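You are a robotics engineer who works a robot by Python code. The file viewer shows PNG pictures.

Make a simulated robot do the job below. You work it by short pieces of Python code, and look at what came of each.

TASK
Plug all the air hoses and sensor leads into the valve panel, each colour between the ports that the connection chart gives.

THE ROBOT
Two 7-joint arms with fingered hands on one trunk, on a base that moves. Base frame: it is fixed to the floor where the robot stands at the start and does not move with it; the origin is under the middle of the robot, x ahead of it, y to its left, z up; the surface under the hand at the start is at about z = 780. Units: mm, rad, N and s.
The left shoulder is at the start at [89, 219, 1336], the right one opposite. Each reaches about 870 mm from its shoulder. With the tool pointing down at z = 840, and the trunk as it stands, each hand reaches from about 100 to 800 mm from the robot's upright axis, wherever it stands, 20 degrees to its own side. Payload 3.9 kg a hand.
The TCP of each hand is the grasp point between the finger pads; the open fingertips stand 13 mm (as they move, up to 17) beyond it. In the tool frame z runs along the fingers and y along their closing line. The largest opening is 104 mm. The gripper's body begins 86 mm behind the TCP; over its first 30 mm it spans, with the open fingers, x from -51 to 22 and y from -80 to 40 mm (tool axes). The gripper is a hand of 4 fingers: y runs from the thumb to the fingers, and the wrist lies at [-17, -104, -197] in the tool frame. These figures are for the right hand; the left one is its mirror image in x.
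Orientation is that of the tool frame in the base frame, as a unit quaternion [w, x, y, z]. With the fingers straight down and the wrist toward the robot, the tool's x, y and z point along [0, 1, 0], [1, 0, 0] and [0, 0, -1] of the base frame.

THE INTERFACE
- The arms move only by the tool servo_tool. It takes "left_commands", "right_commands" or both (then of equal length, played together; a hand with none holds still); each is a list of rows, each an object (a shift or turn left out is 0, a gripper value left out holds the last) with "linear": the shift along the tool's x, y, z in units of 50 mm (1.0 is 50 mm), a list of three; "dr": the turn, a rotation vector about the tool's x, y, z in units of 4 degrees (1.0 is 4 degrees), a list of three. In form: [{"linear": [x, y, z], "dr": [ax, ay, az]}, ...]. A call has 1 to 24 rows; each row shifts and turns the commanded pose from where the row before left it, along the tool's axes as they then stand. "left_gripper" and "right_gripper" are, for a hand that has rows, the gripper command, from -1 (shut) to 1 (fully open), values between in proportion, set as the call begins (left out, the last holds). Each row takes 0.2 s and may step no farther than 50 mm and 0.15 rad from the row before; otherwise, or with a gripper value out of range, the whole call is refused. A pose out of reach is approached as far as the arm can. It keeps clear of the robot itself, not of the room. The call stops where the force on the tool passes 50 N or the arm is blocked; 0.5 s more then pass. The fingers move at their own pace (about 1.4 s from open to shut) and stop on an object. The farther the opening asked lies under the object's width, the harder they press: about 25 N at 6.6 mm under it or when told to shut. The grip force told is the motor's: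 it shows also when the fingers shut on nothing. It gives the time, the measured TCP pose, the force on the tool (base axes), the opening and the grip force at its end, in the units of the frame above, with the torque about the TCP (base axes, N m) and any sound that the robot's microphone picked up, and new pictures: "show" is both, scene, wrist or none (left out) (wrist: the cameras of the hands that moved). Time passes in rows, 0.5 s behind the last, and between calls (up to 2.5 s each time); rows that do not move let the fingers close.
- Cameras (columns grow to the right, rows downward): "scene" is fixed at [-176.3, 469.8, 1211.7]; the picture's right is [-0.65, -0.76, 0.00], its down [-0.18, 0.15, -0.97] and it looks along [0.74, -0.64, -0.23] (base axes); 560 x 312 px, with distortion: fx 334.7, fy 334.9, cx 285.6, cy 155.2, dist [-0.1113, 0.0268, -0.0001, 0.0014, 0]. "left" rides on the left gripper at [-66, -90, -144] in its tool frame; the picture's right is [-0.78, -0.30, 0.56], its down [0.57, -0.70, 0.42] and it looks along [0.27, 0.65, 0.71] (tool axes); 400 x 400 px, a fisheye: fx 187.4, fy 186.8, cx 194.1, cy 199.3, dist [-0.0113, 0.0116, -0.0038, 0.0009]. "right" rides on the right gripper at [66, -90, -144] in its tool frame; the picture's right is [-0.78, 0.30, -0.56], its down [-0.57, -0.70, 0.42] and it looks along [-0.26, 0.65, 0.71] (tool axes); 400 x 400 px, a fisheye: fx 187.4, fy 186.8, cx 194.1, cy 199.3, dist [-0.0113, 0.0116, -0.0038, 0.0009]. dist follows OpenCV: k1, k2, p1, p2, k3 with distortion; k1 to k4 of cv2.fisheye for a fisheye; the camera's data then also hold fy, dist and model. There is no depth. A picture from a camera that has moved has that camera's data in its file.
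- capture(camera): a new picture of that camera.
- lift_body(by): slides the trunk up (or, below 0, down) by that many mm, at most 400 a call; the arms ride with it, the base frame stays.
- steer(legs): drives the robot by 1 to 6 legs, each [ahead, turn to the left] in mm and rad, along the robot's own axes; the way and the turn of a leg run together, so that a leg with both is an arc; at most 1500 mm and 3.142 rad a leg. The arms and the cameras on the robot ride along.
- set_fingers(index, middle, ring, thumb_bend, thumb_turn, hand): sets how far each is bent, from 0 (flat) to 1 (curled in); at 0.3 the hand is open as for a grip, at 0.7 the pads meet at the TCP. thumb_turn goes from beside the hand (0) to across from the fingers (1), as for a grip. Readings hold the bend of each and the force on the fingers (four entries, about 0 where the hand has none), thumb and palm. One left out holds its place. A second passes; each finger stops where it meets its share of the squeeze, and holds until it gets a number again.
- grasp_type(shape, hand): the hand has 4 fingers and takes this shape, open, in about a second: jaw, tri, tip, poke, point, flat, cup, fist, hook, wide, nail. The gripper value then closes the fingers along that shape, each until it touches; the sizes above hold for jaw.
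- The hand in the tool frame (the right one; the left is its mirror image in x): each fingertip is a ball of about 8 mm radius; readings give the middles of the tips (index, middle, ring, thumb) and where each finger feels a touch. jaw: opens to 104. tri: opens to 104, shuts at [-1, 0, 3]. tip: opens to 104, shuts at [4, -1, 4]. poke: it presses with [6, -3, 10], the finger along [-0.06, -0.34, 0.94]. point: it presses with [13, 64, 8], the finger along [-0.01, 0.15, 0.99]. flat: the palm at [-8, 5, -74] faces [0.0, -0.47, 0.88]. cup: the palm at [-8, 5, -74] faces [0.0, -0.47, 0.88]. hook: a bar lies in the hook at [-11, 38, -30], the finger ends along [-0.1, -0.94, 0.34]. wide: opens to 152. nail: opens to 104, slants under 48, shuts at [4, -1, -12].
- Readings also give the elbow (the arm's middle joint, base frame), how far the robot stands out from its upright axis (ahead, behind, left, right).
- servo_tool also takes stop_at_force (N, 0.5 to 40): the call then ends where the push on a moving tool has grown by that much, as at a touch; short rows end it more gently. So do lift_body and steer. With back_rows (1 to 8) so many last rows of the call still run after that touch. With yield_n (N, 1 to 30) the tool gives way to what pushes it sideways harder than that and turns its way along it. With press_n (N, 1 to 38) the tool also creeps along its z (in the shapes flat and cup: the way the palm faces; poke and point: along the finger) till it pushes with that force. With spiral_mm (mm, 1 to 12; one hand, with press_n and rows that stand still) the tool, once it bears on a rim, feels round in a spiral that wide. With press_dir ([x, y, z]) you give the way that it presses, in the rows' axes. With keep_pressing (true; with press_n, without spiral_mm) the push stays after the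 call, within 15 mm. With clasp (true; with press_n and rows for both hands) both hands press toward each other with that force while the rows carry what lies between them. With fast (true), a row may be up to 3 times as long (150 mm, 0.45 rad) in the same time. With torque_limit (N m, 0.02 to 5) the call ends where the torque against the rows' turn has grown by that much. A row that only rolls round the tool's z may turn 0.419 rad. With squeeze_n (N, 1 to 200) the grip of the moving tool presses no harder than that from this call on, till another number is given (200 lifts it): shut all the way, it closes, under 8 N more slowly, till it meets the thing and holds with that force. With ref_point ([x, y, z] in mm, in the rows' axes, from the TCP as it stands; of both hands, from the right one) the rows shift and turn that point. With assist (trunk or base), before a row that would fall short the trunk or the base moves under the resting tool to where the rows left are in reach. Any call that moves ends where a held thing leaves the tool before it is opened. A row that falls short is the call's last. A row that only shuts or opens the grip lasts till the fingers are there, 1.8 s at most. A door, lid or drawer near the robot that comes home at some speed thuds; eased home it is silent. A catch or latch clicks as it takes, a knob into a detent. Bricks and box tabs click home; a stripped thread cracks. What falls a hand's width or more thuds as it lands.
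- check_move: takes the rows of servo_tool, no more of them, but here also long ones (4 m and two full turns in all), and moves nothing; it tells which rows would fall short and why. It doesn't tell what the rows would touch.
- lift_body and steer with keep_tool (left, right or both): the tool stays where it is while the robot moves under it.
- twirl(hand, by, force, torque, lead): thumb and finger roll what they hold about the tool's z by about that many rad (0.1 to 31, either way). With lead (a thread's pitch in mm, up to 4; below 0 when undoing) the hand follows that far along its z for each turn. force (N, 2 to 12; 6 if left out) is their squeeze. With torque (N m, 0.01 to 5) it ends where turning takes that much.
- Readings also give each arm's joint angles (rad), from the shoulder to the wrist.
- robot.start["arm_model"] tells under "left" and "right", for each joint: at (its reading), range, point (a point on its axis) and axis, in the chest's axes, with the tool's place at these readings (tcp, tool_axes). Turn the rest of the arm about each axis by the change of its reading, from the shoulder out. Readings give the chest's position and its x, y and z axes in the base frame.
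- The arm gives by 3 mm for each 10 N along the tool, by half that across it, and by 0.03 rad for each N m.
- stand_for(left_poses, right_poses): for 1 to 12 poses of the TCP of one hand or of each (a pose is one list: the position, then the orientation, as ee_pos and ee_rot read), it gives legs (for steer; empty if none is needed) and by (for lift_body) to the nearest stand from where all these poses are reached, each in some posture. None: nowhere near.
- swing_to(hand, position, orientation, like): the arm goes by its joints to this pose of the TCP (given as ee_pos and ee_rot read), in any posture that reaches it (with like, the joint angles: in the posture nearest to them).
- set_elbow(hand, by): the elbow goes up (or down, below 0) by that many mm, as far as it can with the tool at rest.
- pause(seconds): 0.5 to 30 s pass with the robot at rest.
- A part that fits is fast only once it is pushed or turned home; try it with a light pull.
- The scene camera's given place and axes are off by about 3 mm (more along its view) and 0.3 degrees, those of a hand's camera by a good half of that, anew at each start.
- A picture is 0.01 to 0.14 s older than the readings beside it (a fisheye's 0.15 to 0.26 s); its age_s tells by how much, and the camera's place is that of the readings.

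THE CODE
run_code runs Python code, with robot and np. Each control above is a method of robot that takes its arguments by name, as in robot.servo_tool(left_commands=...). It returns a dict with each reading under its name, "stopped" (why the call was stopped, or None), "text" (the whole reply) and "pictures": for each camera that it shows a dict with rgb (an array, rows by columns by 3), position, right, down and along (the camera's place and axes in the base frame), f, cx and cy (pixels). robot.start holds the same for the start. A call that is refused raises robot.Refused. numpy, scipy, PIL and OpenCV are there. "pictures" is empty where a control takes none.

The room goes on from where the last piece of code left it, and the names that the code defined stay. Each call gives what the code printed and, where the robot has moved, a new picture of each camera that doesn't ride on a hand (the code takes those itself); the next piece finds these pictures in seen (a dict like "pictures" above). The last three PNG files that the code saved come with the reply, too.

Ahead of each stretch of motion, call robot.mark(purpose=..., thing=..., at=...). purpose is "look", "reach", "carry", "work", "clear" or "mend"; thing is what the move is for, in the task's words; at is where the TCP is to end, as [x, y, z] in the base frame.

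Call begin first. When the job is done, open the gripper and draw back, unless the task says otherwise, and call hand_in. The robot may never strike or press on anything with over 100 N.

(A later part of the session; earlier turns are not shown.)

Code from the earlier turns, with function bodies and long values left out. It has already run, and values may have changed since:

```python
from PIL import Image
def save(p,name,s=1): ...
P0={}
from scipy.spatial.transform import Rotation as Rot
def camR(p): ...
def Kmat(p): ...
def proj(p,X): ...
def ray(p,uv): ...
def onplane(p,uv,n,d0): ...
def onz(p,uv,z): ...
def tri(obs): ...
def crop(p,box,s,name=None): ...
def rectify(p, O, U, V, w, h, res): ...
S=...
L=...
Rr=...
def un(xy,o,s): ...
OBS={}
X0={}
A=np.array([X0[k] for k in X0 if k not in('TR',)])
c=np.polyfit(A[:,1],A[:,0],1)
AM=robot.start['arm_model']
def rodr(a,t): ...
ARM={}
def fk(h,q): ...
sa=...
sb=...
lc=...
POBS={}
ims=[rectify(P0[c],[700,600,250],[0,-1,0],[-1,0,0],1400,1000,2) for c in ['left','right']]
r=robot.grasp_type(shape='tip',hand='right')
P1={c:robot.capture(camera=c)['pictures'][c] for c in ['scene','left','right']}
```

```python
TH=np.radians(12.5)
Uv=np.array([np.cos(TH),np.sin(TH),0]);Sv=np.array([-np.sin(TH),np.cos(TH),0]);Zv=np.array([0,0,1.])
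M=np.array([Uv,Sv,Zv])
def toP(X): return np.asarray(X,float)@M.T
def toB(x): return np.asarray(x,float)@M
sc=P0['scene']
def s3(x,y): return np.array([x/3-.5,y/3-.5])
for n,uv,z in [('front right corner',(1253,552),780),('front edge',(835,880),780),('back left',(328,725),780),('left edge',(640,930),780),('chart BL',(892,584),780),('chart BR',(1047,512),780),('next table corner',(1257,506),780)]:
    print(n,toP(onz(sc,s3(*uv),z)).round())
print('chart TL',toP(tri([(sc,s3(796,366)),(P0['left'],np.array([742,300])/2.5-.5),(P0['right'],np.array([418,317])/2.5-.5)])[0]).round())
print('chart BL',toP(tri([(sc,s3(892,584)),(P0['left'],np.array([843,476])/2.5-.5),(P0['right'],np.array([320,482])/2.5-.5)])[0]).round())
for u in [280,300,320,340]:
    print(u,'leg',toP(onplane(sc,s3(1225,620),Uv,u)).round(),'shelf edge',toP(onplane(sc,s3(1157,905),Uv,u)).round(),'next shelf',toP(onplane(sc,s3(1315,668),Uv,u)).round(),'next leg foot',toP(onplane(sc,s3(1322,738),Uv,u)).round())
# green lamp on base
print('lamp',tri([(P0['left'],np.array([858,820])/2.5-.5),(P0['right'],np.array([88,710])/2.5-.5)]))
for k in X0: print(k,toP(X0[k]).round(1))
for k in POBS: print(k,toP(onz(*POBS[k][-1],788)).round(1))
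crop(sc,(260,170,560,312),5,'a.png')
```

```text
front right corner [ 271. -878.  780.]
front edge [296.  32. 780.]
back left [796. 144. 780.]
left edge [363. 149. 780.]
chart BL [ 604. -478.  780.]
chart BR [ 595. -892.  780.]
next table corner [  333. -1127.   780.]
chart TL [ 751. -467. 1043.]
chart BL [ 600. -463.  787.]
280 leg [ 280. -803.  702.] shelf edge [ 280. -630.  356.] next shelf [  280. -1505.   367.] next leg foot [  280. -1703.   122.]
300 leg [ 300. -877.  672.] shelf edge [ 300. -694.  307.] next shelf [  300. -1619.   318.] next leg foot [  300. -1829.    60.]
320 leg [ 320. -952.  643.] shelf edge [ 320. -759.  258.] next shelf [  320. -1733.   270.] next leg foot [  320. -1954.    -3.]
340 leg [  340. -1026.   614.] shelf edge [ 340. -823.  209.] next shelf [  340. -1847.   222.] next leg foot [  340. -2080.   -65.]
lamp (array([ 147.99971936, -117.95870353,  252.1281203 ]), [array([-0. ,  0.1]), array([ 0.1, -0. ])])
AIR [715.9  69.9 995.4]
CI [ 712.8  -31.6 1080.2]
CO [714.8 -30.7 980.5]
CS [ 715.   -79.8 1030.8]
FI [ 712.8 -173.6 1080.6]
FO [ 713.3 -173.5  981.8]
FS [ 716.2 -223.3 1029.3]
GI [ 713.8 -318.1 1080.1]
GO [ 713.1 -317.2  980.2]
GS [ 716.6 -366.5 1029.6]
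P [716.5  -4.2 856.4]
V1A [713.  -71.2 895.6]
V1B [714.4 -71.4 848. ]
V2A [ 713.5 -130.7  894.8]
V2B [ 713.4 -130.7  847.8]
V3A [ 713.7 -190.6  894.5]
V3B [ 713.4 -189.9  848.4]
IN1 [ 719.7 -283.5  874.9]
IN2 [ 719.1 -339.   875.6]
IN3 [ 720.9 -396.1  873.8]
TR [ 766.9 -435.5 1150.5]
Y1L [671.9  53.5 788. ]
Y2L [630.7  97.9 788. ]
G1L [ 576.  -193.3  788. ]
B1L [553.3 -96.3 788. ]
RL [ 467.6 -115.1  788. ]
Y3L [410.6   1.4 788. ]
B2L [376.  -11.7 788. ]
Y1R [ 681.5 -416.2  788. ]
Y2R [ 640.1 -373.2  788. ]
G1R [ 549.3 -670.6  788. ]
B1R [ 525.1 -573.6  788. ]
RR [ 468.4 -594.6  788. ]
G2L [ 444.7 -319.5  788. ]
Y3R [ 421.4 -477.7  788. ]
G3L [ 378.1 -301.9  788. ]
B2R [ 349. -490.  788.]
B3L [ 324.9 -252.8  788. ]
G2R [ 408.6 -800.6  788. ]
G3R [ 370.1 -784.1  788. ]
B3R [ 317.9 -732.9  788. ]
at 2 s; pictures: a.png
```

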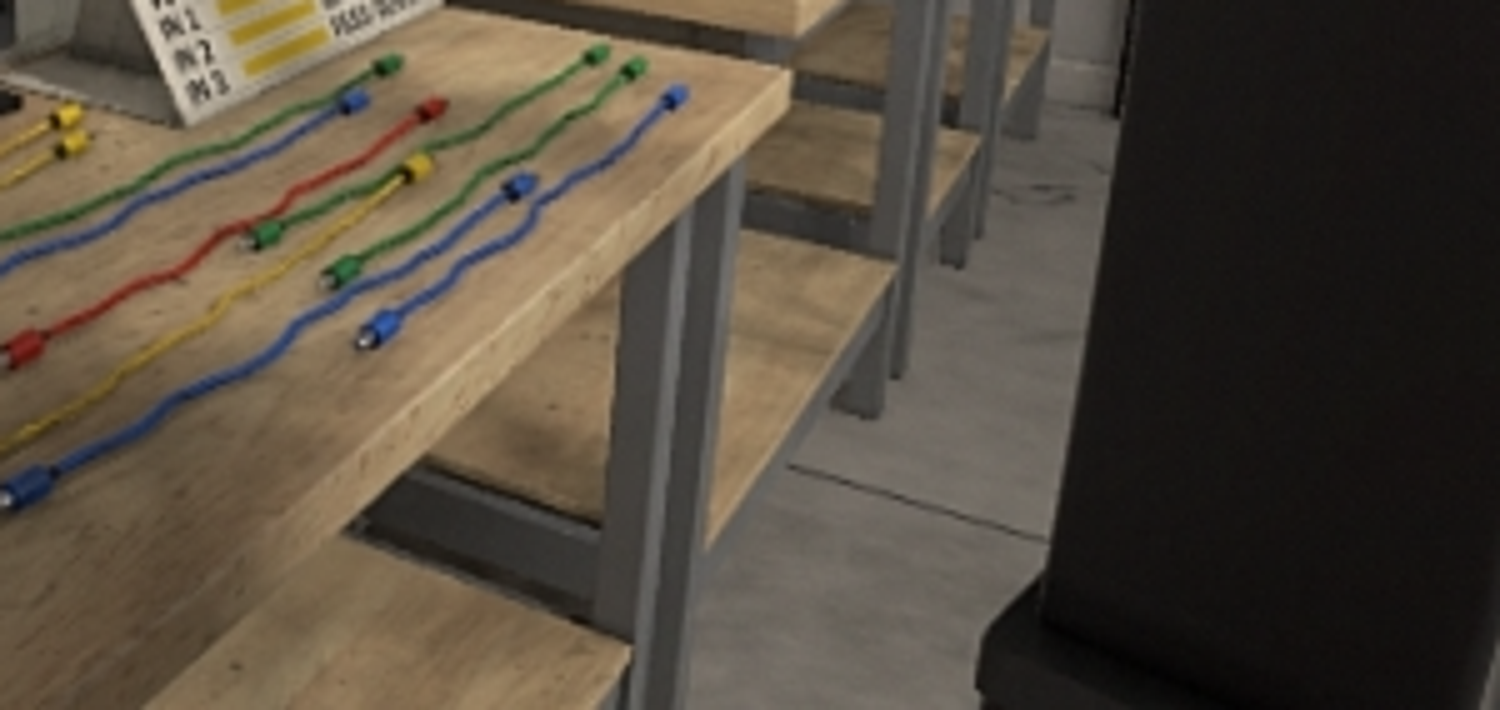

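```python
SG={'right':-1,'left':1}
PINCH={'right':np.array([4.,-1,4]),'left':np.array([-4.,-1,4])}
def gripR(h,n,w,b):
    n=np.asarray(n,float);n=n/np.linalg.norm(n);w=np.asarray(w,float);w=w-n*(w@n);w/=np.linalg.norm(w)
    b=np.radians(b);z=np.sin(b)*n-np.cos(b)*w;x=SG[h]*(np.cos(b)*n+np.sin(b)*w)
    return np.array([x,np.cross(z,x),z]).T
def ik(h,p,R,q,it=60,mid=0.0):
    m=ARM[h];q=np.array(q,float);lo,hi=m['rng'].T
    for i in range(it):
        pp,RR,P,Ax=fk(h,q)
        e=np.r_[(p-pp)/300,Rot.from_matrix(R@RR.T).as_rotvec()]
        if np.linalg.norm(e)<1e-4 and (mid==0 or i>25): break
        J=np.vstack([np.cross(Ax,pp-P).T/300,Ax.T])
        Ji=J.T@np.linalg.inv(J@J.T+1e-3*np.eye(6))
        dq=Ji@e
        if mid and i<25:
            g=1/np.maximum(q-lo,.05)**2-1/np.maximum(hi-q,.05)**2
            N=np.eye(7)-np.linalg.pinv(J)@J
            d=N@g*mid;dq+=d*min(1,.15/max(np.abs(d).max(),1e-9))
        dq*=min(1,.4/max(np.abs(dq).max(),1e-9))
        q=np.clip(q+dq,lo,hi)
    pp,RR,P,Ax=fk(h,q)
    err=np.linalg.norm(p-pp)+300*np.linalg.norm(Rot.from_matrix(R@RR.T).as_rotvec())
    return q,err,np.minimum(q-lo,hi-q).min(),P
def tochest(stand,p,R):
    u,s,hd,cz=stand;Rz=rodr([0,0,1],np.radians(hd))
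    return Rz.T@(np.asarray(p,float)-[u,s,cz]),Rz.T@R
PP={k:toP(X0[k]) for k in X0 if k!='TR'}
PLP={k:toP(onz(*POBS[k][-1],788)) for k in POBS}
HOSE={'Y1':('IN2','GS'),'Y2':('FS','IN3'),'R':('AIR','P'),'G1':('V1B','FI'),'G2':('V2B','GI'),'G3':('CI','V3B'),'B1':('V1A','FO'),'B2':('V2A','GO'),'B3':('CO','V3A'),'Y3':('CS','IN1')}
seeds={'left':[ARM['left']['q0'],[0.3,.5,0,1.5,0,0,0],[.5,.8,-.5,1.5,1.5,-1,1],[.5,.8,0,1.5,-1.5,1,-1]],'right':[ARM['right']['q0'],[0.3,.5,0,1.5,0,0,0],[.5,.8,-.5,1.5,1.5,-1,1],[.5,.8,0,1.5,-1.5,1,-1]]}
def report(stand,b=48):
  for h,e,j in [('left','L',0),('right','R',1)]:
    for k in HOSE:
        R=gripR(h,[0,SG[h],0],[0,0,1],b);p=PLP[k+e]-R@PINCH[h]
        q,err,mg,P=ik(h,*tochest(stand,p,R),ARM[h]['q0'],mid=.05)
        R2=gripR(h,[1,0,0],[0,0,1],b);p2=PP[HOSE[k][j]]-[12,0,0]-R2@PINCH[h]
        q2,err2,mg2,P2=ik(h,*tochest(stand,p2,R2),q,mid=.05)
        print(h[0],k,'pick e%.0f m%.2f'%(err,mg),q.round(1),P[3].round(),P[5].round(),'|',HOSE[k][j],'e%.0f m%.2f'%(err2,mg2),q2.round(1),P2[3].round())
np.set_printoptions(linewidth=220,suppress=True)
report((50,-240,0,1250))
```

```text
l Y1 pick e0 m0.67 [ 0.7  0.6 -1.2  1.3 -0.1 -1.3  0.9] [ 263.  354. -181.] [ 519.  158. -312.] | IN2 e0 m0.86 [ 1.   0.5 -1.5  1.3  0.1 -0.4  0.1] [ 334.  282. -132.]
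l Y2 pick e0 m0.67 [ 0.5  0.8 -1.2  1.5 -0.1 -1.3  0.9] [ 224.  398. -178.] [ 477.  203. -312.] | FS e0 m0.62 [ 1.1  1.  -1.3  1.9  0.7 -0.5 -0.2] [312. 400. -33.]
l R pick e0 m0.27 [ 1.4  0.3 -2.3  1.9  0.8 -1.7  1.9] [372. 222. -55.] [ 314.  -10. -312.] | AIR e0 m1.05 [ 0.6  1.4 -0.9  1.5 -0.7  0.6  0.8] [188. 488. -44.]
l G1 pick e0 m0.33 [ 1.2  0.2 -2.   1.3  0.7 -1.7  1.5] [ 352.  188. -108.] [ 423.  -88. -312.] | V1B e0 m1.19 [ 0.6  0.9 -1.   1.3 -1.   0.3  0.9] [ 228.  423. -146.]
l G2 pick e0 m0.12 [ 1.4 -0.3 -2.1  1.2  1.  -1.8  1.8] [309.  64. -98.] [ 291. -215. -312.] | V2B e0 m0.41 [ 1.4  0.8 -2.1  1.3 -1.9 -0.3  2.6] [346. 356.   8.]
l G3 pick e0 m0.08 [ 1.3 -0.2 -2.1  1.5  1.  -1.9  1.9] [ 312.   75. -106.] [ 225. -197. -312.] | CI e0 m0.81 [ 1.2  1.5 -1.4  1.7 -0.7  0.4  1.1] [220. 478.  39.]
l B1 pick e0 m0.31 [ 1.2  0.5 -2.   1.6  0.5 -1.7  1.6] [351. 281. -98.] [ 400.    9. -312.] | V1A e0 m1.06 [ 0.7  1.1 -1.1  1.5 -0.9  0.3  1. ] [ 236.  444. -104.]
l B2 pick e0 m0.59 [-0.4  0.4 -0.8  1.9 -1.1 -1.4  0.7] [ -43.  303. -257.] [ 223.   93. -312.] | V2A e0 m0.78 [ 0.8  1.  -1.3  1.7  0.6 -0.2 -0.4] [261. 427. -98.]
l B3 pick e0 m0.06 [ 1.6 -0.3 -2.2  1.7  1.4 -1.7  2.2] [308.  35. -43.] [ 172. -148. -312.] | CO e5 m0.00 [ 2.   1.  -2.6  1.5 -2.1 -0.5  3. ] [307. 365. 146.]
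l Y3 pick e0 m0.60 [-0.3  0.4 -0.8  1.9 -1.  -1.4  0.6] [ -16.  308. -265.] [ 257.  106. -312.] | CS e0 m0.53 [ 0.7  1.2 -0.8  2.   1.2 -0.6 -0.9] [228. 464. -66.]
r Y1 pick e0 m0.58 [ 0.7  0.3 -1.2  1.  -0.2 -1.4  0.9] [ 278. -257. -208.] [ 528.  -41. -312.] | GS e0 m0.53 [ 1.1  1.3 -1.4  2.   1.  -0.3 -0.5] [ 260. -454.    9.]
r Y2 pick e0 m0.48 [ 0.6  0.2 -1.1  1.1 -0.3 -1.5  0.9] [ 252. -239. -231.] [ 487.    2. -312.] | IN3 e0 m0.98 [ 0.8  1.1 -1.4  1.5 -0.1  0.1  0.2] [ 260. -435.  -83.]
r R pick e0 m0.66 [-0.3  0.6 -0.6  1.9 -0.7 -1.2  0.6] [  12. -369. -245.] [ 315. -219. -312.] | P e0 m0.36 [ 1.1 -0.  -1.5  0.8  0.2 -0.3  0.2] [ 322. -135. -139.]
r G1 pick e0 m0.87 [-0.1  0.7 -0.5  1.6 -0.5 -1.1  0.6] [  77. -400. -230.] [ 396. -295. -312.] | FI e0 m0.69 [ 1.1  0.7 -1.   1.8  0.7 -0.8 -0.4] [ 338. -333.  -85.]
r G2 pick e0 m0.58 [-0.6  0.5  0.   1.8 -0.6 -0.7  0.3] [ -70. -354. -222.] [ 255. -425. -312.] | GI e0 m0.51 [ 0.8  1.  -0.8  2.   1.  -0.7 -0.7] [ 271. -426.  -81.]
r G3 pick e0 m0.46 [-0.7  0.4  0.   1.9 -0.7 -0.6  0.3] [-103. -327. -214.] [ 217. -409. -312.] | V3B e0 m0.89 [ 0.7  0.5 -1.2  1.4  0.3 -0.4 -0.4] [ 286. -307. -185.]
r B1 pick e0 m0.70 [-0.1  0.6 -0.6  1.7 -0.6 -1.3  0.6] [  73. -361. -255.] [ 372. -198. -312.] | FO e0 m0.80 [ 0.9  0.6 -1.1  1.7  0.5 -0.7 -0.4] [ 321. -327. -127.]
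r B2 pick e0 m0.54 [-0.5  0.5 -0.8  2.  -1.1 -1.4  0.7] [ -65. -325. -239.] [ 195. -115. -312.] | GO e0 m0.61 [ 0.8  1.  -1.   1.9  0.8 -0.5 -0.6] [ 263. -423. -103.]
r B3 pick e0 m0.28 [-0.9  0.3 -0.   2.  -0.9 -0.6  0.5] [-149. -287. -190.] [ 164. -358. -312.] | V3A e0 m0.93 [ 0.8  0.5 -1.1  1.6  0.4 -0.5 -0.4] [ 291. -319. -174.]
r Y3 pick e0 m0.61 [-0.3  0.3 -0.8  1.9 -1.  -1.4  0.6] [ -10. -299. -270.] [ 268. -103. -312.] | IN1 e0 m0.90 [ 0.8  0.8 -1.2  1.6  0.4 -0.3 -0.4] [ 279. -382. -138.]
at 2 s; pictures: none, as the robot has not moved
```

```python
robot.mark(purpose='reach',thing='stand square in front of the valve panel',at=toB([616,-227,1280]).round().tolist())
r=robot.steer(legs=[[-50,np.radians(-77.5)],[194,0],[120,np.radians(90)]])
print(r['text'])
x,y,hd=r['robot x, y, heading'];print(toP([x,y,0]),np.degrees(hd))
P2={c:robot.capture(camera=c)['pictures'][c] for c in ['scene','left','right']}
save(P2['left'],'b.png',2.5)
save(P2['right'],'c.png',2.5)
```

```text
time: 10.7
left_ee_pos: [646.1, -60.7, 1279.6]
left_ee_rot: [0.0, 0.611, 0.792, 0.001]
left_force: [-0.3, -0.1, 0.1]
left_ft_torque: [0.0, -0.04, 0.0]
left_grip_width: 98.1
left_grip_force: 0.1
left_shape: tip
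left_bend: [0.32, 0.93, 0.95, 0.3, 0.98]
left_finger forces: [0.0, 0.0, 0.0, 0.0, 0.0, 0.0]
left_fingertips: [[-11.1, 58.2, 4.1], [10.6, -3.8, -45.8], [30.2, -7.5, -54.1], [-0.2, -59.2, 1.6]]
left_joint angles: [1.243, 0.63, -0.756, 1.962, 0.853, -1.888, 1.225]
left_elbow: [373.0, 178.3, 1292.3]
right_ee_pos: [575.0, -521.5, 1280.0]
right_ee_rot: [0.0, 0.611, 0.791, 0.0]
right_force: [0.3, -0.6, 0.7]
right_ft_torque: [-0.02, 0.03, -0.03]
right_grip_width: 97.8
right_grip_force: 0.0
right_shape: tip
right_bend: [0.32, 0.93, 0.95, 0.3, 0.98]
right_finger forces: [0.0, 0.0, 0.1, 0.0, 0.1, 0.1]
right_fingertips: [[11.8, 58.6, 2.6], [-10.7, -3.5, -45.6], [-30.0, -6.5, -54.1], [0.0, -60.5, 0.9]]
right_joint angles: [-0.003, 0.988, 0.827, 2.431, 1.326, -1.965, 0.412]
right_elbow: [308.5, -653.8, 1181.8]
trunk travel left (down, up): [-775.0, 165.0]
robot x, y, heading: [97.8, -216.1, 0.258]
stands out: [633.0, 235.0, 380.0, 552.0]
chest position: [101.9, -216.9, 1321.8]
chest axes: [[0.9675, 0.2531, 0.0003], [-0.2531, 0.9675, 0.0006], [-0.0002, -0.0007, 1.0]]
[  48.70914892 -232.14536138    0.        ] 14.78231111437524
at 11 s; pictures: scene, b.png, c.png
```

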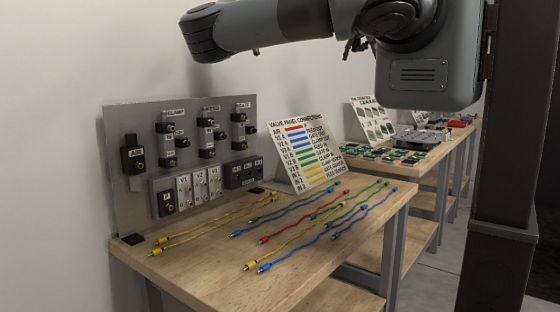

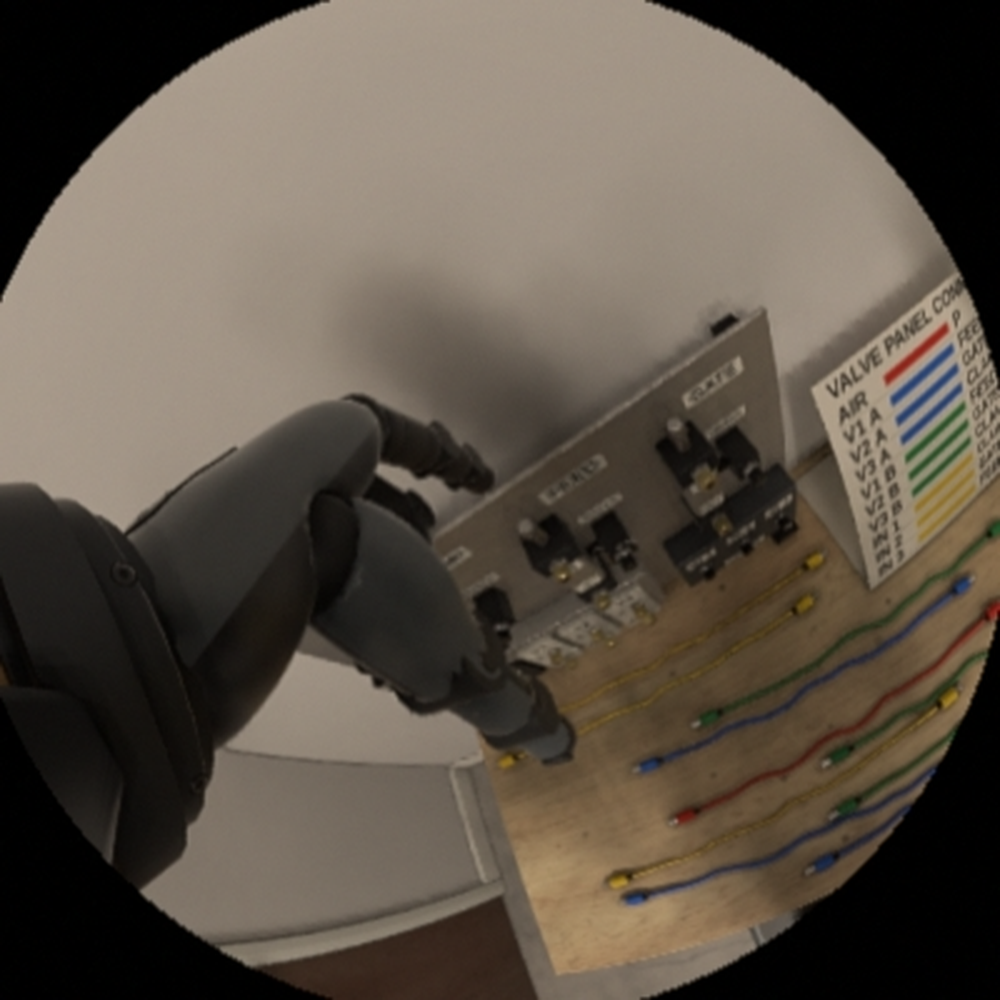

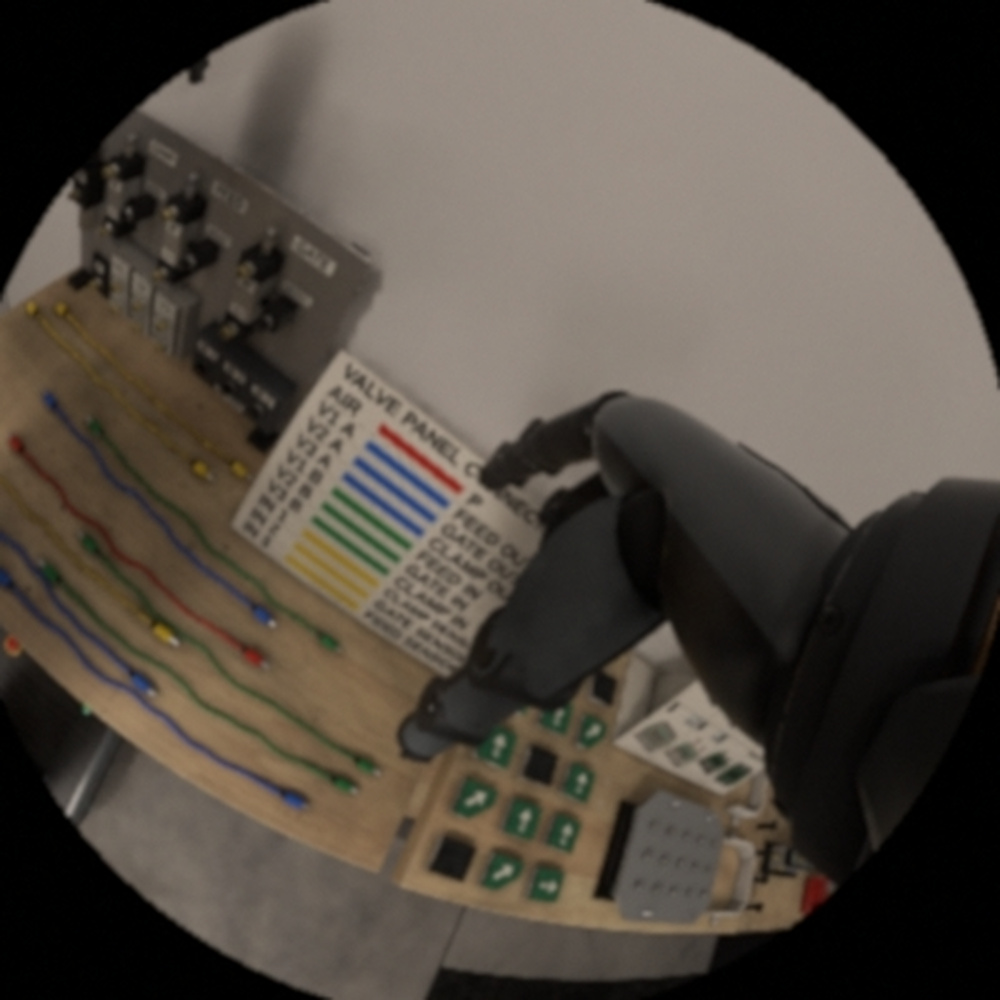

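```python
def qR(q): return Rot.from_quat([q[1],q[2],q[3],q[0]]).as_matrix()
ST=dict(r)
def pose(h,r=None):
    r=ST if r is None else r
    return toP(r[h+'_ee_pos']),M@qR(r[h+'_ee_rot'])
def camP(p):
    d=dict(p)
    for k in ['position','right','down','along']: d[k]=toP(p[k])
    return d
def camT(h,p,r=None):
    t,R=pose(h,r);d=camP(p)
    d['position']=(d['position']-t)@R
    for k in ['right','down','along']: d[k]=d[k]@R
    return d
ct=camT('left',P2['left']);print({k:ct[k].round(3) for k in ['position','right','down','along']})
cr=camT('right',P2['right']);print({k:cr[k].round(3) for k in ['position','right','down','along']})
im=crop(P2['left'],(100,130,260,330),7,'a.png')
print(proj(ct,ST['left_fingertips']).round(1),((proj(ct,ST['left_fingertips'])+.5-[100,130])*7).round())
for n,uv,x in [('mcp back',(350,396),-12),('prox',(385,430),-12),('pip',(432,447),-12),('pipback',(440,425),-12),('dip',(462,462),-12),('thumb ip',(520,715),0),('thumb mp',(450,670),0),('thumb base',(350,545),-10),('hand back',(230,452),-5)]:
    print(n,onplane(ct,np.array(uv)/2.5-.5,[1,0,0],x).round())
crop(camP(robot.capture(camera='scene')['pictures']['scene']),(320,20,400,75),14,'b.png')
```

```text
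{'position': array([ -67.097,  -88.554, -142.622]), 'right': array([-0.776, -0.297,  0.556]), 'down': array([ 0.572, -0.702,  0.424]), 'along': array([0.265, 0.647, 0.715])}
{'position': array([  64.789,  -91.398, -144.9  ]), 'right': array([-0.776,  0.298, -0.556]), 'down': array([-0.574, -0.701,  0.425]), 'along': array([-0.263,  0.648,  0.715])}
[[189.3 191.6]
 [154.2 231.9]
 [131.3 244.3]
 [217.8 294.4]] [[ 629.  435.]
 [ 383.  717.]
 [ 223.  804.]
 [ 828. 1154.]]
mcp back [-12.  46. -76.]
prox [-12.  41. -60.]
pip [-12.  56. -29.]
pipback [-12.  85. -13.]
dip [-12.  64.  -4.]
thumb ip [  0. -51. -10.]
thumb mp [  0. -39. -41.]
thumb base [-10. -20. -82.]
hand back [  -5.   -5. -113.]
at 11 s; pictures: a.png, b.png
```

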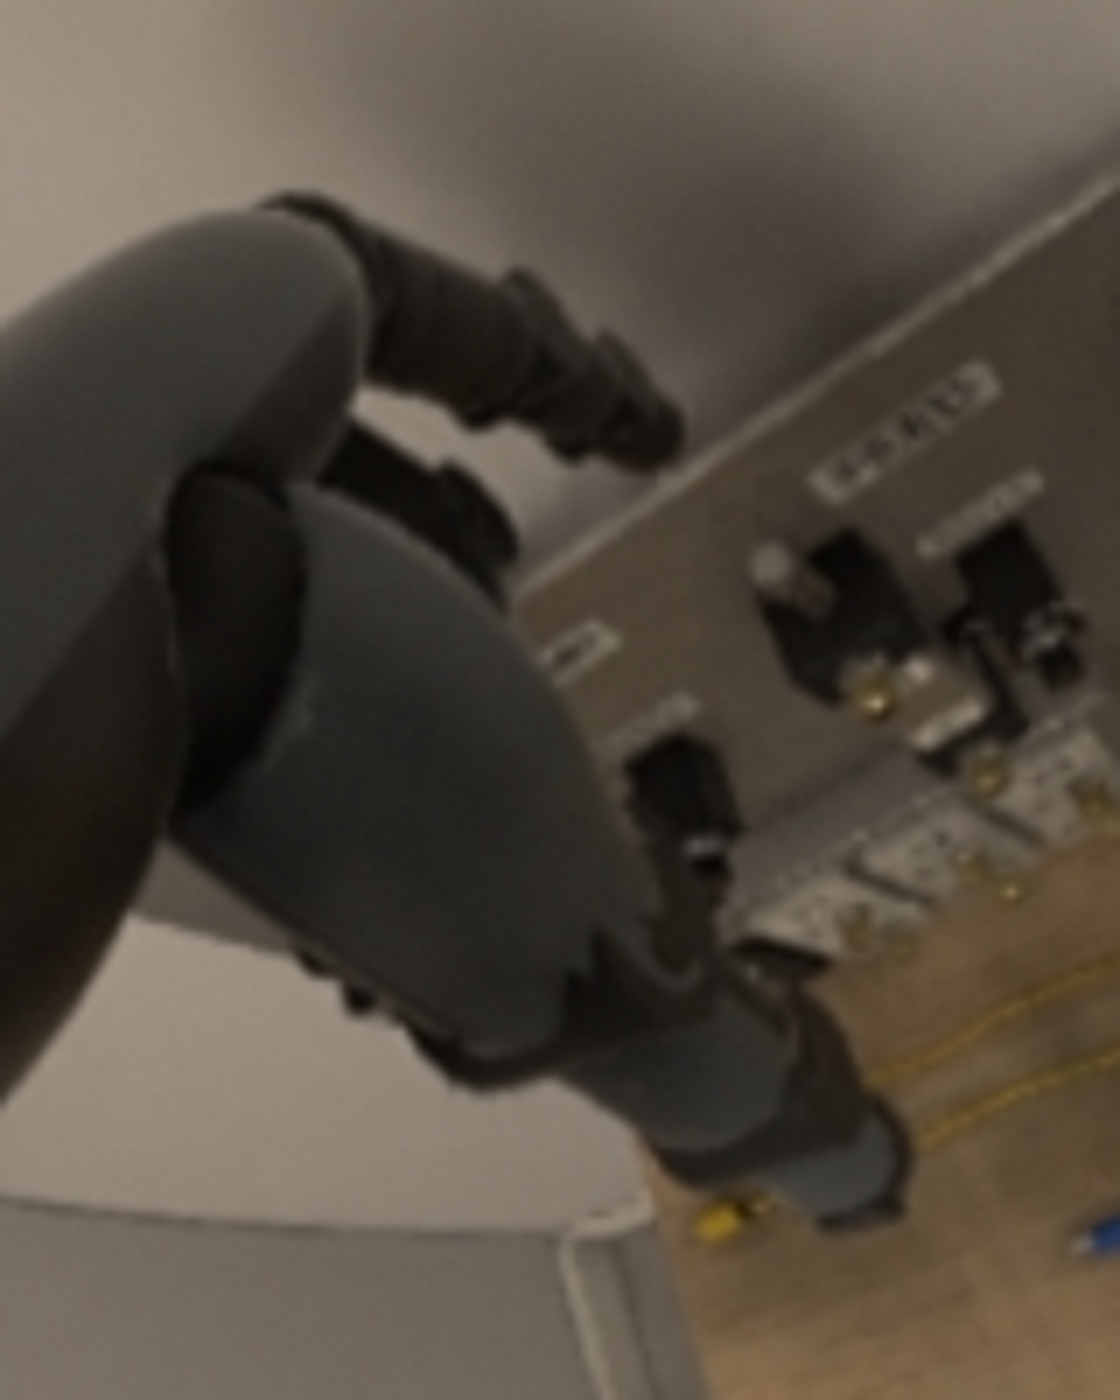

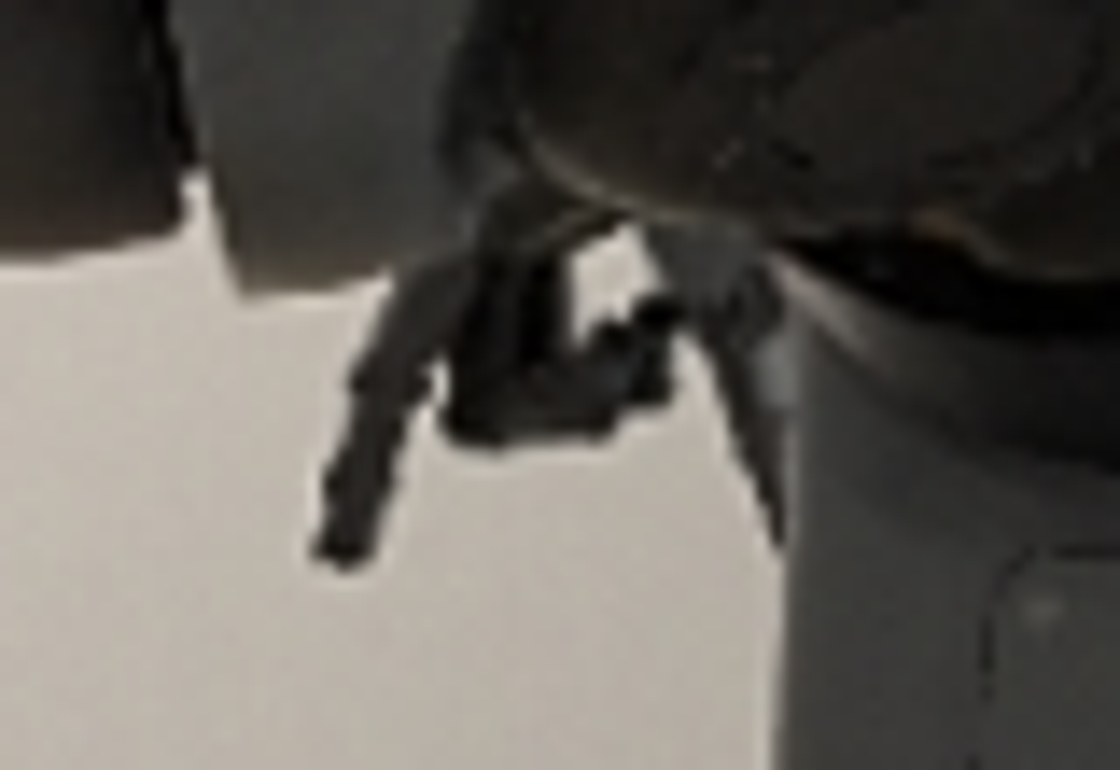

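```python
from scipy.spatial.transform import Slerp
from scipy.interpolate import CubicSpline, PchipInterpolator
def chain(pts,n=3):
    pts=np.array(pts,float);o=[pts[0]]
    for a,b in zip(pts[:-1],pts[1:]):
        for t in np.linspace(0,1,n+1)[1:]: o.append(a+(b-a)*t)
    return o
def handS(h,w=36):
    g=w/2+8;k=(g-16)/43
    s=chain([[4+7*k,g-1,4,8],[6+5*k,22+33*k,-15,9],[8+3*k,30+18*k,-37-5*k,10.5],[12,22,-80,13]])
    s+=chain([[3-3*k,-g-1,4-2*k,8.5],[3-3*k,-21-30*k,-16,11],[3,-24-15*k,-45,14],[5,-22,-85,18]])
    s+=chain([[-11,-4,-46,8],[-11,3,-32,9],[-11,26,-34,10.5],[-11,24,-80,13]])
    s+=chain([[-30,-7,-54,8],[-32,0,-39,9],[-34,23,-39,10.5],[-37,20,-84,13]])
    s+=chain([[-30,5,-95,22],[-28,-35,-120,25]])+chain([[2,5,-95,22],[0,-35,-120,25]])
    s+=chain([[-17,-45,-125,36],[-17,-71,-153,46],[-17,-104,-197,52]],2)
    s+=[np.array([68,-96,-151,22.]),np.array([45,-90,-155,20.])]
    s=np.array(s)
    if h=='left': s[:,0]*=-1
    return s
BOX={'table':[285,800,-880,150,740,780],'plate':[767,777,-437,115,780,1152],'wall':[830,900,-2000,1000,0,2500],
 'air':[728,770,45,95,925,1062],'mani':[728,770,-222,25,820,935],'inblk':[729,770,-427,-253,845,925],'footR':[725,770,-425,-385,780,790],'footL':[725,770,70,110,780,790]}
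for k in 'CFG':
    s=PP[k+'I'][1];BOX[k+'cyl']=[727,770,s-19,s+19,962,1125];BOX[k+'sens']=[728,770,s-63,s-35,1016,1044]
PLUGGED=set()
def boxd(X,b):
    lo=np.array(b[0::2]);hi=np.array(b[1::2]);d=np.maximum(lo-X,X-hi)
    return np.linalg.norm(np.maximum(d,0),axis=1)+np.minimum(d.max(1),0)
def envd(X,rad,skip=()):
    out={}
    for k,b in BOX.items():
        if k not in skip: out[k]=boxd(X,b)-rad
    n=np.array([-260,0,151.]);n/=np.linalg.norm(n)
    d=np.stack([(X-[600,0,783])@n,X[:,1]+465,-892-X[:,1],X[:,2]-1045],1)
    out['chart']=np.linalg.norm(np.maximum(d,0),axis=1)+np.minimum(d.max(1),0)-rad
    for k,p in PP.items():
        if k in skip: continue
        u0=p[0]-(32 if k in PLUGGED else 0)
        du=np.maximum(np.maximum(u0-X[:,0],X[:,0]-730),0);dr=np.hypot(X[:,1]-p[1],X[:,2]-p[2])-9
        out[k]=np.hypot(du,np.maximum(dr,0))-rad
    return out
def chestpose(r=None):
    r=ST if r is None else r
    return toP(r['chest position']),M@np.array(r['chest axes'],float).T
def bodyS(h,p,R,q,w,ch):
    s=handS(h,w);X=s[:,:3]@R.T+p;rad=s[:,3]
    _,_,P,Ax=fk(h,q)
    wr=P[5]-Ax[5]*((P[5]-P[4])@Ax[5])
    a=np.array(chain([np.r_[P[1],60],np.r_[P[3],58],np.r_[P[4],52],np.r_[wr,45]],4))
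    return np.vstack([X,a[:,:3]@ch[1].T+ch[0]]),np.r_[rad,a[:,3]],len(X)
def path(wps,n=None,v=40,wv=0.13):
    # wps: list of (p,R); smooth curve through them, eased at both ends
    Ps=np.array([w[0] for w in wps],float);Rs=Rot.from_matrix(np.array([w[1] for w in wps]))
    d=[max(np.linalg.norm(Ps[i+1]-Ps[i])/v,(Rs[i].inv()*Rs[i+1]).magnitude()/wv,1e-3) for i in range(len(Ps)-1)]
    t=np.r_[0,np.cumsum(d)]
    need=int(np.ceil(t[-1]+1.0))
    if n is None: n=max(need,2)
    wts=np.ones(n)
    if n>=4: wts[0]=wts[-1]=.5
    tt=np.minimum(np.cumsum(wts)/wts.sum()*t[-1],t[-1])
    f=PchipInterpolator(t,Ps,axis=0) if len(Ps)>2 else (lambda x:Ps[0]+np.outer(x/t[-1],Ps[1]-Ps[0]))
    return list(zip(f(tt),Slerp(t,Rs)(tt).as_matrix()))
def rows_of(start,poses):
    p,R=start;rows=[]
    for p2,R2 in poses:
        rows.append({'linear':(R.T@(p2-p)/50).tolist(),'dr':(Rot.from_matrix(R.T@R2).as_rotvec()/np.radians(4)).tolist()});p,R=p2,R2
    return rows
def plan(W,v=40,wv=0.13,start=None):
    st={h:(start[h] if start else pose(h)) for h in W}
    n=max(len(path([st[h]]+W[h],None,v,wv)) for h in W)
    return {h:path([st[h]]+W[h],n,v,wv) for h in W}
def sim(PS,w=36,skip=(),q0=None,ch=None,verbose=True):
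    ch=ch or chestpose();n=len(next(iter(PS.values())))
    q={h:np.array(q0[h] if q0 else ST[h+'_joint angles']) for h in SG}
    worst={h:{} for h in PS};mm=(1e9,0);mg={h:(9,0,0) for h in PS};er={h:0 for h in PS}
    for i in range(n):
        B={}
        for h in SG:
            p,R=PS[h][i] if h in PS else pose(h)
            if h in PS:
                q[h],e,m_,_=ik(h,ch[1].T@(p-ch[0]),ch[1].T@R,q[h],it=30)
                er[h]=max(er[h],e)
                if m_<mg[h][0]: mg[h]=(round(m_,2),i,int(np.argmin(np.minimum(q[h]-ARM[h]['rng'][:,0],ARM[h]['rng'][:,1]-q[h])))+1)
            X,rad,nh=bodyS(h,p,R,q[h],w,ch);B[h]=(X,rad)
            if h in PS:
                D=envd(X,rad,skip)
                Xc=(X-ch[0])@ch[1];dc=boxd(Xc,[-120,125,-150,150,-225,100])-rad;dc[nh:nh+3]=999;D['chest']=dc
                for k,d in D.items():
                    j=int(d.argmin())
                    if k not in worst[h] or d[j]<worst[h][k][0]: worst[h][k]=(round(float(d[j]),1),i,j)
        d=np.linalg.norm(B['left'][0][:,None]-B['right'][0][None],axis=2)-B['left'][1][:,None]-B['right'][1][None]
        if d.min()<mm[0]: mm=(round(float(d.min())),i)
    if verbose:
        for h in PS: print(h,'n',n,'ikerr %.0f'%er[h],'margin',mg[h],'q',q[h].round(2),sorted(worst[h].items(),key=lambda x:x[1][0])[:4])
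        print('arm-arm',mm)
    return q
def check(PS):
    kw={h+'_commands':rows_of(pose(h),PS[h]) for h in PS}
    t=robot.check_move(**kw)['text'];print('check:',t);return t
LOG=[]
def upd(r):
    global ST
    ST=dict(ST);ST.update({k:v for k,v in r.items() if k!='pictures'})
    if r.get('stopped'): print('STOPPED:',r['stopped'])
    for line in r['text'].split('\n'):
        if not any(line.startswith(k) for k in ['left_','right_','time','trunk','robot x','stands','chest']): print('>>',line)
    return r
def info(hs=('left','right')):
    for h in hs:
        p,R=pose(h);print(h,'pinch',(p+R@PINCH[h]).round(1),'F',toP(ST[h+'_force']).round(1),'w',ST[h+'_grip_width'],'gf',ST[h+'_grip_force'],'tips',ST[h+'_fingertips'][0],ST[h+'_fingertips'][3],'ff',ST[h+'_finger forces'],'q',np.round(ST[h+'_joint angles'],2))
def run(PS,grip={},**kw):
    n=len(next(iter(PS.values())));rows={h:rows_of(pose(h),PS[h]) for h in PS}
    nc=int(np.ceil(n/24));cuts=np.linspace(0,n,nc+1).round().astype(int)
    for a,b in zip(cuts[:-1],cuts[1:]):
        k={h+'_commands':rows[h][a:b] for h in PS};k.update({h+'_gripper':g for h,g in grip.items()});k.update(kw)
        r=upd(robot.servo_tool(**k))
        if r['stopped']: break
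    for h in PS:
        p,R=pose(h);print(h,'end err',(p-PS[h][-1][0]).round(1),np.degrees(Rot.from_matrix(R@PS[h][-1][1].T).as_rotvec()).round(2))
    return r
def at(h,c,R): return (np.asarray(c,float)-R@PINCH[h],R)
def mark(purpose,thing,p): robot.mark(purpose=purpose,thing=thing,at=toB(p).round().tolist())
VIEWS=[]
def snap(cams=('left','right')):
    o={}
    for c in cams:
        p=camP(robot.capture(camera=c)['pictures'][c]);p['cam']=c;p['id']=len(VIEWS)
        if c!='scene': p['tool']=pose(c)
        p['st']=dict(ST);VIEWS.append(p);o[c]=p
    return o
for PX,rr in [(P0,robot.start),(P2,ST)]:
    for c in ['scene','left','right']:
        if c=='scene' and PX is P2: continue
        p=camP(PX[c]);p['cam']=c;p['id']=len(VIEWS)
        if c!='scene': p['tool']=pose(c,rr)
        VIEWS.append(p)
B=48
def wroll(a): return np.array([-np.sin(np.radians(a)),0,np.cos(np.radians(a))])
Rl=gripR('left',[0,1,0],wroll(12),B);Rr_=gripR('right',[0,-1,0],wroll(12),B)
ch=chestpose();ch2=(ch[0]-[0,0,90],ch[1])
st={h:(pose(h)[0]-[0,0,90],pose(h)[1]) for h in SG}
Rlm=gripR('left',[1,.35,0],[0,0,1],B);Rrm=gripR('right',[1,-.35,0],[0,0,1],B)
W1={'left':[at('left',[600,-70,1030],Rlm)],'right':[at('right',[590,-400,1030],Rrm)]}
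PS=plan(W1,start=st);q=sim(PS,98,ch=ch2)
W2={'left':[at('left',[645,53,850],Rl),at('left',[674,53,790],Rl)],'right':[at('right',[645,-416,850],Rr_),at('right',[680,-416,790],Rr_)]}
PS2=plan(W2,start={h:PS[h][-1] for h in PS});q=sim(PS2,36,ch=ch2,q0=q,skip=('table',))
```

```text
left n 13 ikerr 0 margin (np.float64(0.13), 11, 4) q [ 0.66  1.38 -0.98  2.38  0.35 -0.73  0.07] [('FI', (58.2, 5, 0)), ('Fcyl', (59.1, 3, 0)), ('plate', (90.2, 0, 0)), ('CS', (97.1, 10, 0))]
right n 13 ikerr 85 margin (np.float64(0.0), 1, 4) q [ 0.09  0.94 -0.37  2.46  0.44 -1.03 -0.47] [('GS', (104.8, 12, 0)), ('GO', (108.9, 12, 0)), ('GI', (113.0, 12, 0)), ('Gcyl', (114.6, 12, 0))]
arm-arm (193, 12)
left n 13 ikerr 0 margin (np.float64(0.13), 0, 4) q [ 0.53  0.56 -1.09  1.28 -0.42 -1.32  1.02] [('mani', (14.2, 12, 6)), ('P', (14.9, 12, 8)), ('footL', (23.4, 12, 0)), ('V1B', (42.5, 12, 9))]
right n 13 ikerr 0 margin (np.float64(0.06), 0, 4) q [ 0.37  0.16 -0.68  1.12 -0.84 -1.3   0.82] [('footR', (11.8, 12, 0)), ('inblk', (18.8, 12, 7)), ('IN3', (21.4, 12, 37)), ('IN2', (21.7, 12, 29))]
arm-arm (90, 10)
at 11 s; pictures: none, as the robot has not moved
```

```python
Rlm=gripR('left',[1,.5,0],[0,0,1],B);Rrm=gripR('right',[1,-.3,0],[0,0,1],B)
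W1={'left':[at('left',[630,-50,1040],Rlm)],'right':[at('right',[630,-380,1040],Rrm)]}
PS=plan(W1);q=sim(PS,98);check(PS)
PS2=plan(W2,start={h:(PS[h][-1][0]-[0,0,90],PS[h][-1][1]) for h in PS});q=sim(PS2,36,ch=ch2,q0=q,skip=('table',))
```

```text
left n 13 ikerr 0 margin (np.float64(0.15), 0, 6) q [ 0.66  1.24 -1.16  2.15  0.05 -0.7   0.29] [('FI', (54.6, 8, 0)), ('Fcyl', (54.7, 7, 0)), ('CS', (57.2, 12, 0)), ('Csens', (68.2, 11, 0))]
right n 13 ikerr 52 margin (np.float64(0.0), 1, 4) q [ 0.16  0.88 -0.57  2.2   0.33 -0.81 -0.48] [('GI', (72.5, 12, 0)), ('GS', (73.8, 12, 0)), ('GO', (76.7, 12, 0)), ('Gcyl', (76.9, 12, 0))]
arm-arm (192, 12)
check: right hand would fall short: row 3, 4, 5 (row 3: joint 1, 4 at its end (1 is at the shoulder); short by 11.0 mm and 0.035 rad; another posture of the arm reaches the last pose; with assist the robot looks for a place from which the rows are in reach)
left fingertips at the last pose, as now bent (base frame): [[658.0, 38.0, 1034.0], [603.0, 73.0, 1084.0], [607.0, 79.0, 1103.0], [589.0, 133.0, 1044.0]]
right fingertips at the last pose, as now bent (base frame): [[696.0, -175.0, 1036.0], [670.0, -235.0, 1086.0], [677.0, -239.0, 1105.0], [694.0, -293.0, 1046.0]]
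left n 13 ikerr 0 margin (np.float64(0.37), 0, 4) q [ 0.57  0.58 -1.15  1.29 -0.37 -1.34  1.05] [('mani', (14.2, 12, 6)), ('P', (14.9, 12, 8)), ('footL', (23.4, 12, 0)), ('V1B', (42.5, 12, 9))]
right n 13 ikerr 0 margin (np.float64(0.31), 0, 4) q [ 0.33  0.08 -0.56  1.1  -0.96 -1.24  0.77] [('footR', (11.8, 12, 0)), ('inblk', (18.8, 12, 7)), ('IN3', (21.4, 12, 37)), ('IN2', (21.7, 12, 29))]
arm-arm (89, 10)
at 11 s; pictures: scene
```

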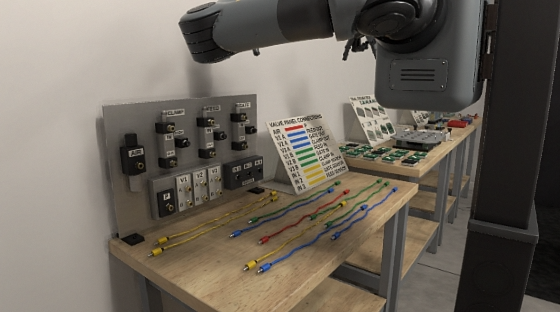

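```python
def mixR(R1,R2,t): return Slerp([0,1],Rot.from_matrix(np.array([R1,R2])))([t]).as_matrix()[0]
W1={'left':[at('left',[630,-50,1040],Rlm)],'right':[at('right',[575,-540,1200],mixR(pose('right')[1],Rrm,.2)),at('right',[630,-380,1040],Rrm)]}
PS=plan(W1);q=sim(PS,98);t=check(PS)
if 'short' not in t:
    mark('reach','yellow sensor lead, both plugs',PS['left'][-1][0])
    r=run(PS,grip={'left':-0.3,'right':-0.3});info()
    Va=snap()
    r=upd(robot.lift_body(by=-90));info();print(ST['chest position'])
    Vb=snap()
    save(Va['left'],'a.png',2.5);save(Vb['left'],'b.png',2.5);save(Vb['right'],'c.png',2.5)
```

```text
left n 15 ikerr 0 margin (np.float64(0.15), 0, 6) q [ 0.66  1.24 -1.17  2.15  0.05 -0.7   0.29] [('Fcyl', (54.6, 8, 0)), ('FI', (54.7, 10, 0)), ('CS', (57.2, 14, 0)), ('Csens', (68.3, 13, 0))]
right n 15 ikerr 0 margin (np.float64(0.08), 0, 4) q [ 0.23  1.01 -0.67  2.2   0.29 -0.74 -0.32] [('GI', (62.9, 12, 0)), ('GS', (66.7, 12, 0)), ('Gcyl', (72.0, 12, 0)), ('Gsens', (74.7, 12, 0))]
arm-arm (192, 14)
check: every row is in reach
left fingertips at the last pose, as now bent (base frame): [[658.0, 38.0, 1034.0], [603.0, 73.0, 1084.0], [607.0, 79.0, 1103.0], [589.0, 134.0, 1044.0]]
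right fingertips at the last pose, as now bent (base frame): [[696.0, -175.0, 1036.0], [670.0, -236.0, 1086.0], [677.0, -239.0, 1105.0], [694.0, -293.0, 1046.0]]
>> left joints allow a turn about the tool's z of: [4.363, -2.793]
>> right joints allow a turn about the tool's z of: [1.047, -4.189]
left end err [ 1.4 -0.7 -0.5] [-0.16  0.17 -0.24]
right end err [0.7 1.9 0.7] [-0.05 -0.31  0.2 ]
left pinch [ 631.4  -50.7 1039.4] F [ 0.4 -0.1 -0.6] w 34.7 gf 0.0 tips [-8.9, 24.6, 4.1] [-0.1, -26.6, 2.6] ff [0.0, 0.0, 0.0, 0.0, 0.0, 0.0] q [ 0.67  1.24 -1.18  2.14  0.04 -0.7   0.3 ]
right pinch [ 630.8 -378.1 1040.7] F [ 0.6 -0.3 -0.2] w 35.9 gf 0.2 tips [9.7, 24.7, 3.7] [0.1, -26.5, 3.6] ff [0.0, 0.0, 0.0, 0.1, 0.1, 0.1] q [ 0.26  1.06 -0.72  2.2   0.26 -0.71 -0.26]
left pinch [629.8 -50.9 950.6] F [-0.3  0.7  0.2] w 34.7 gf 0.0 tips [-8.9, 24.6, 4.1] [-0.1, -26.6, 2.6] ff [0.0, 0.0, 0.1, 0.1, 0.0, 0.1] q [ 0.69  1.24 -1.19  2.15  0.04 -0.7   0.31]
right pinch [ 629.6 -379.4  951.4] F [-0.4 -0.5 -0.1] w 35.9 gf 0.2 tips [9.7, 24.7, 3.7] [0.1, -26.5, 3.6] ff [0.0, 0.0, 0.0, 0.0, 0.1, 0.0] q [ 0.26  1.06 -0.72  2.21  0.27 -0.71 -0.26]
[100.7, -215.1, 1232.4]
at 16 s; pictures: scene, a.png, b.png, c.png
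```

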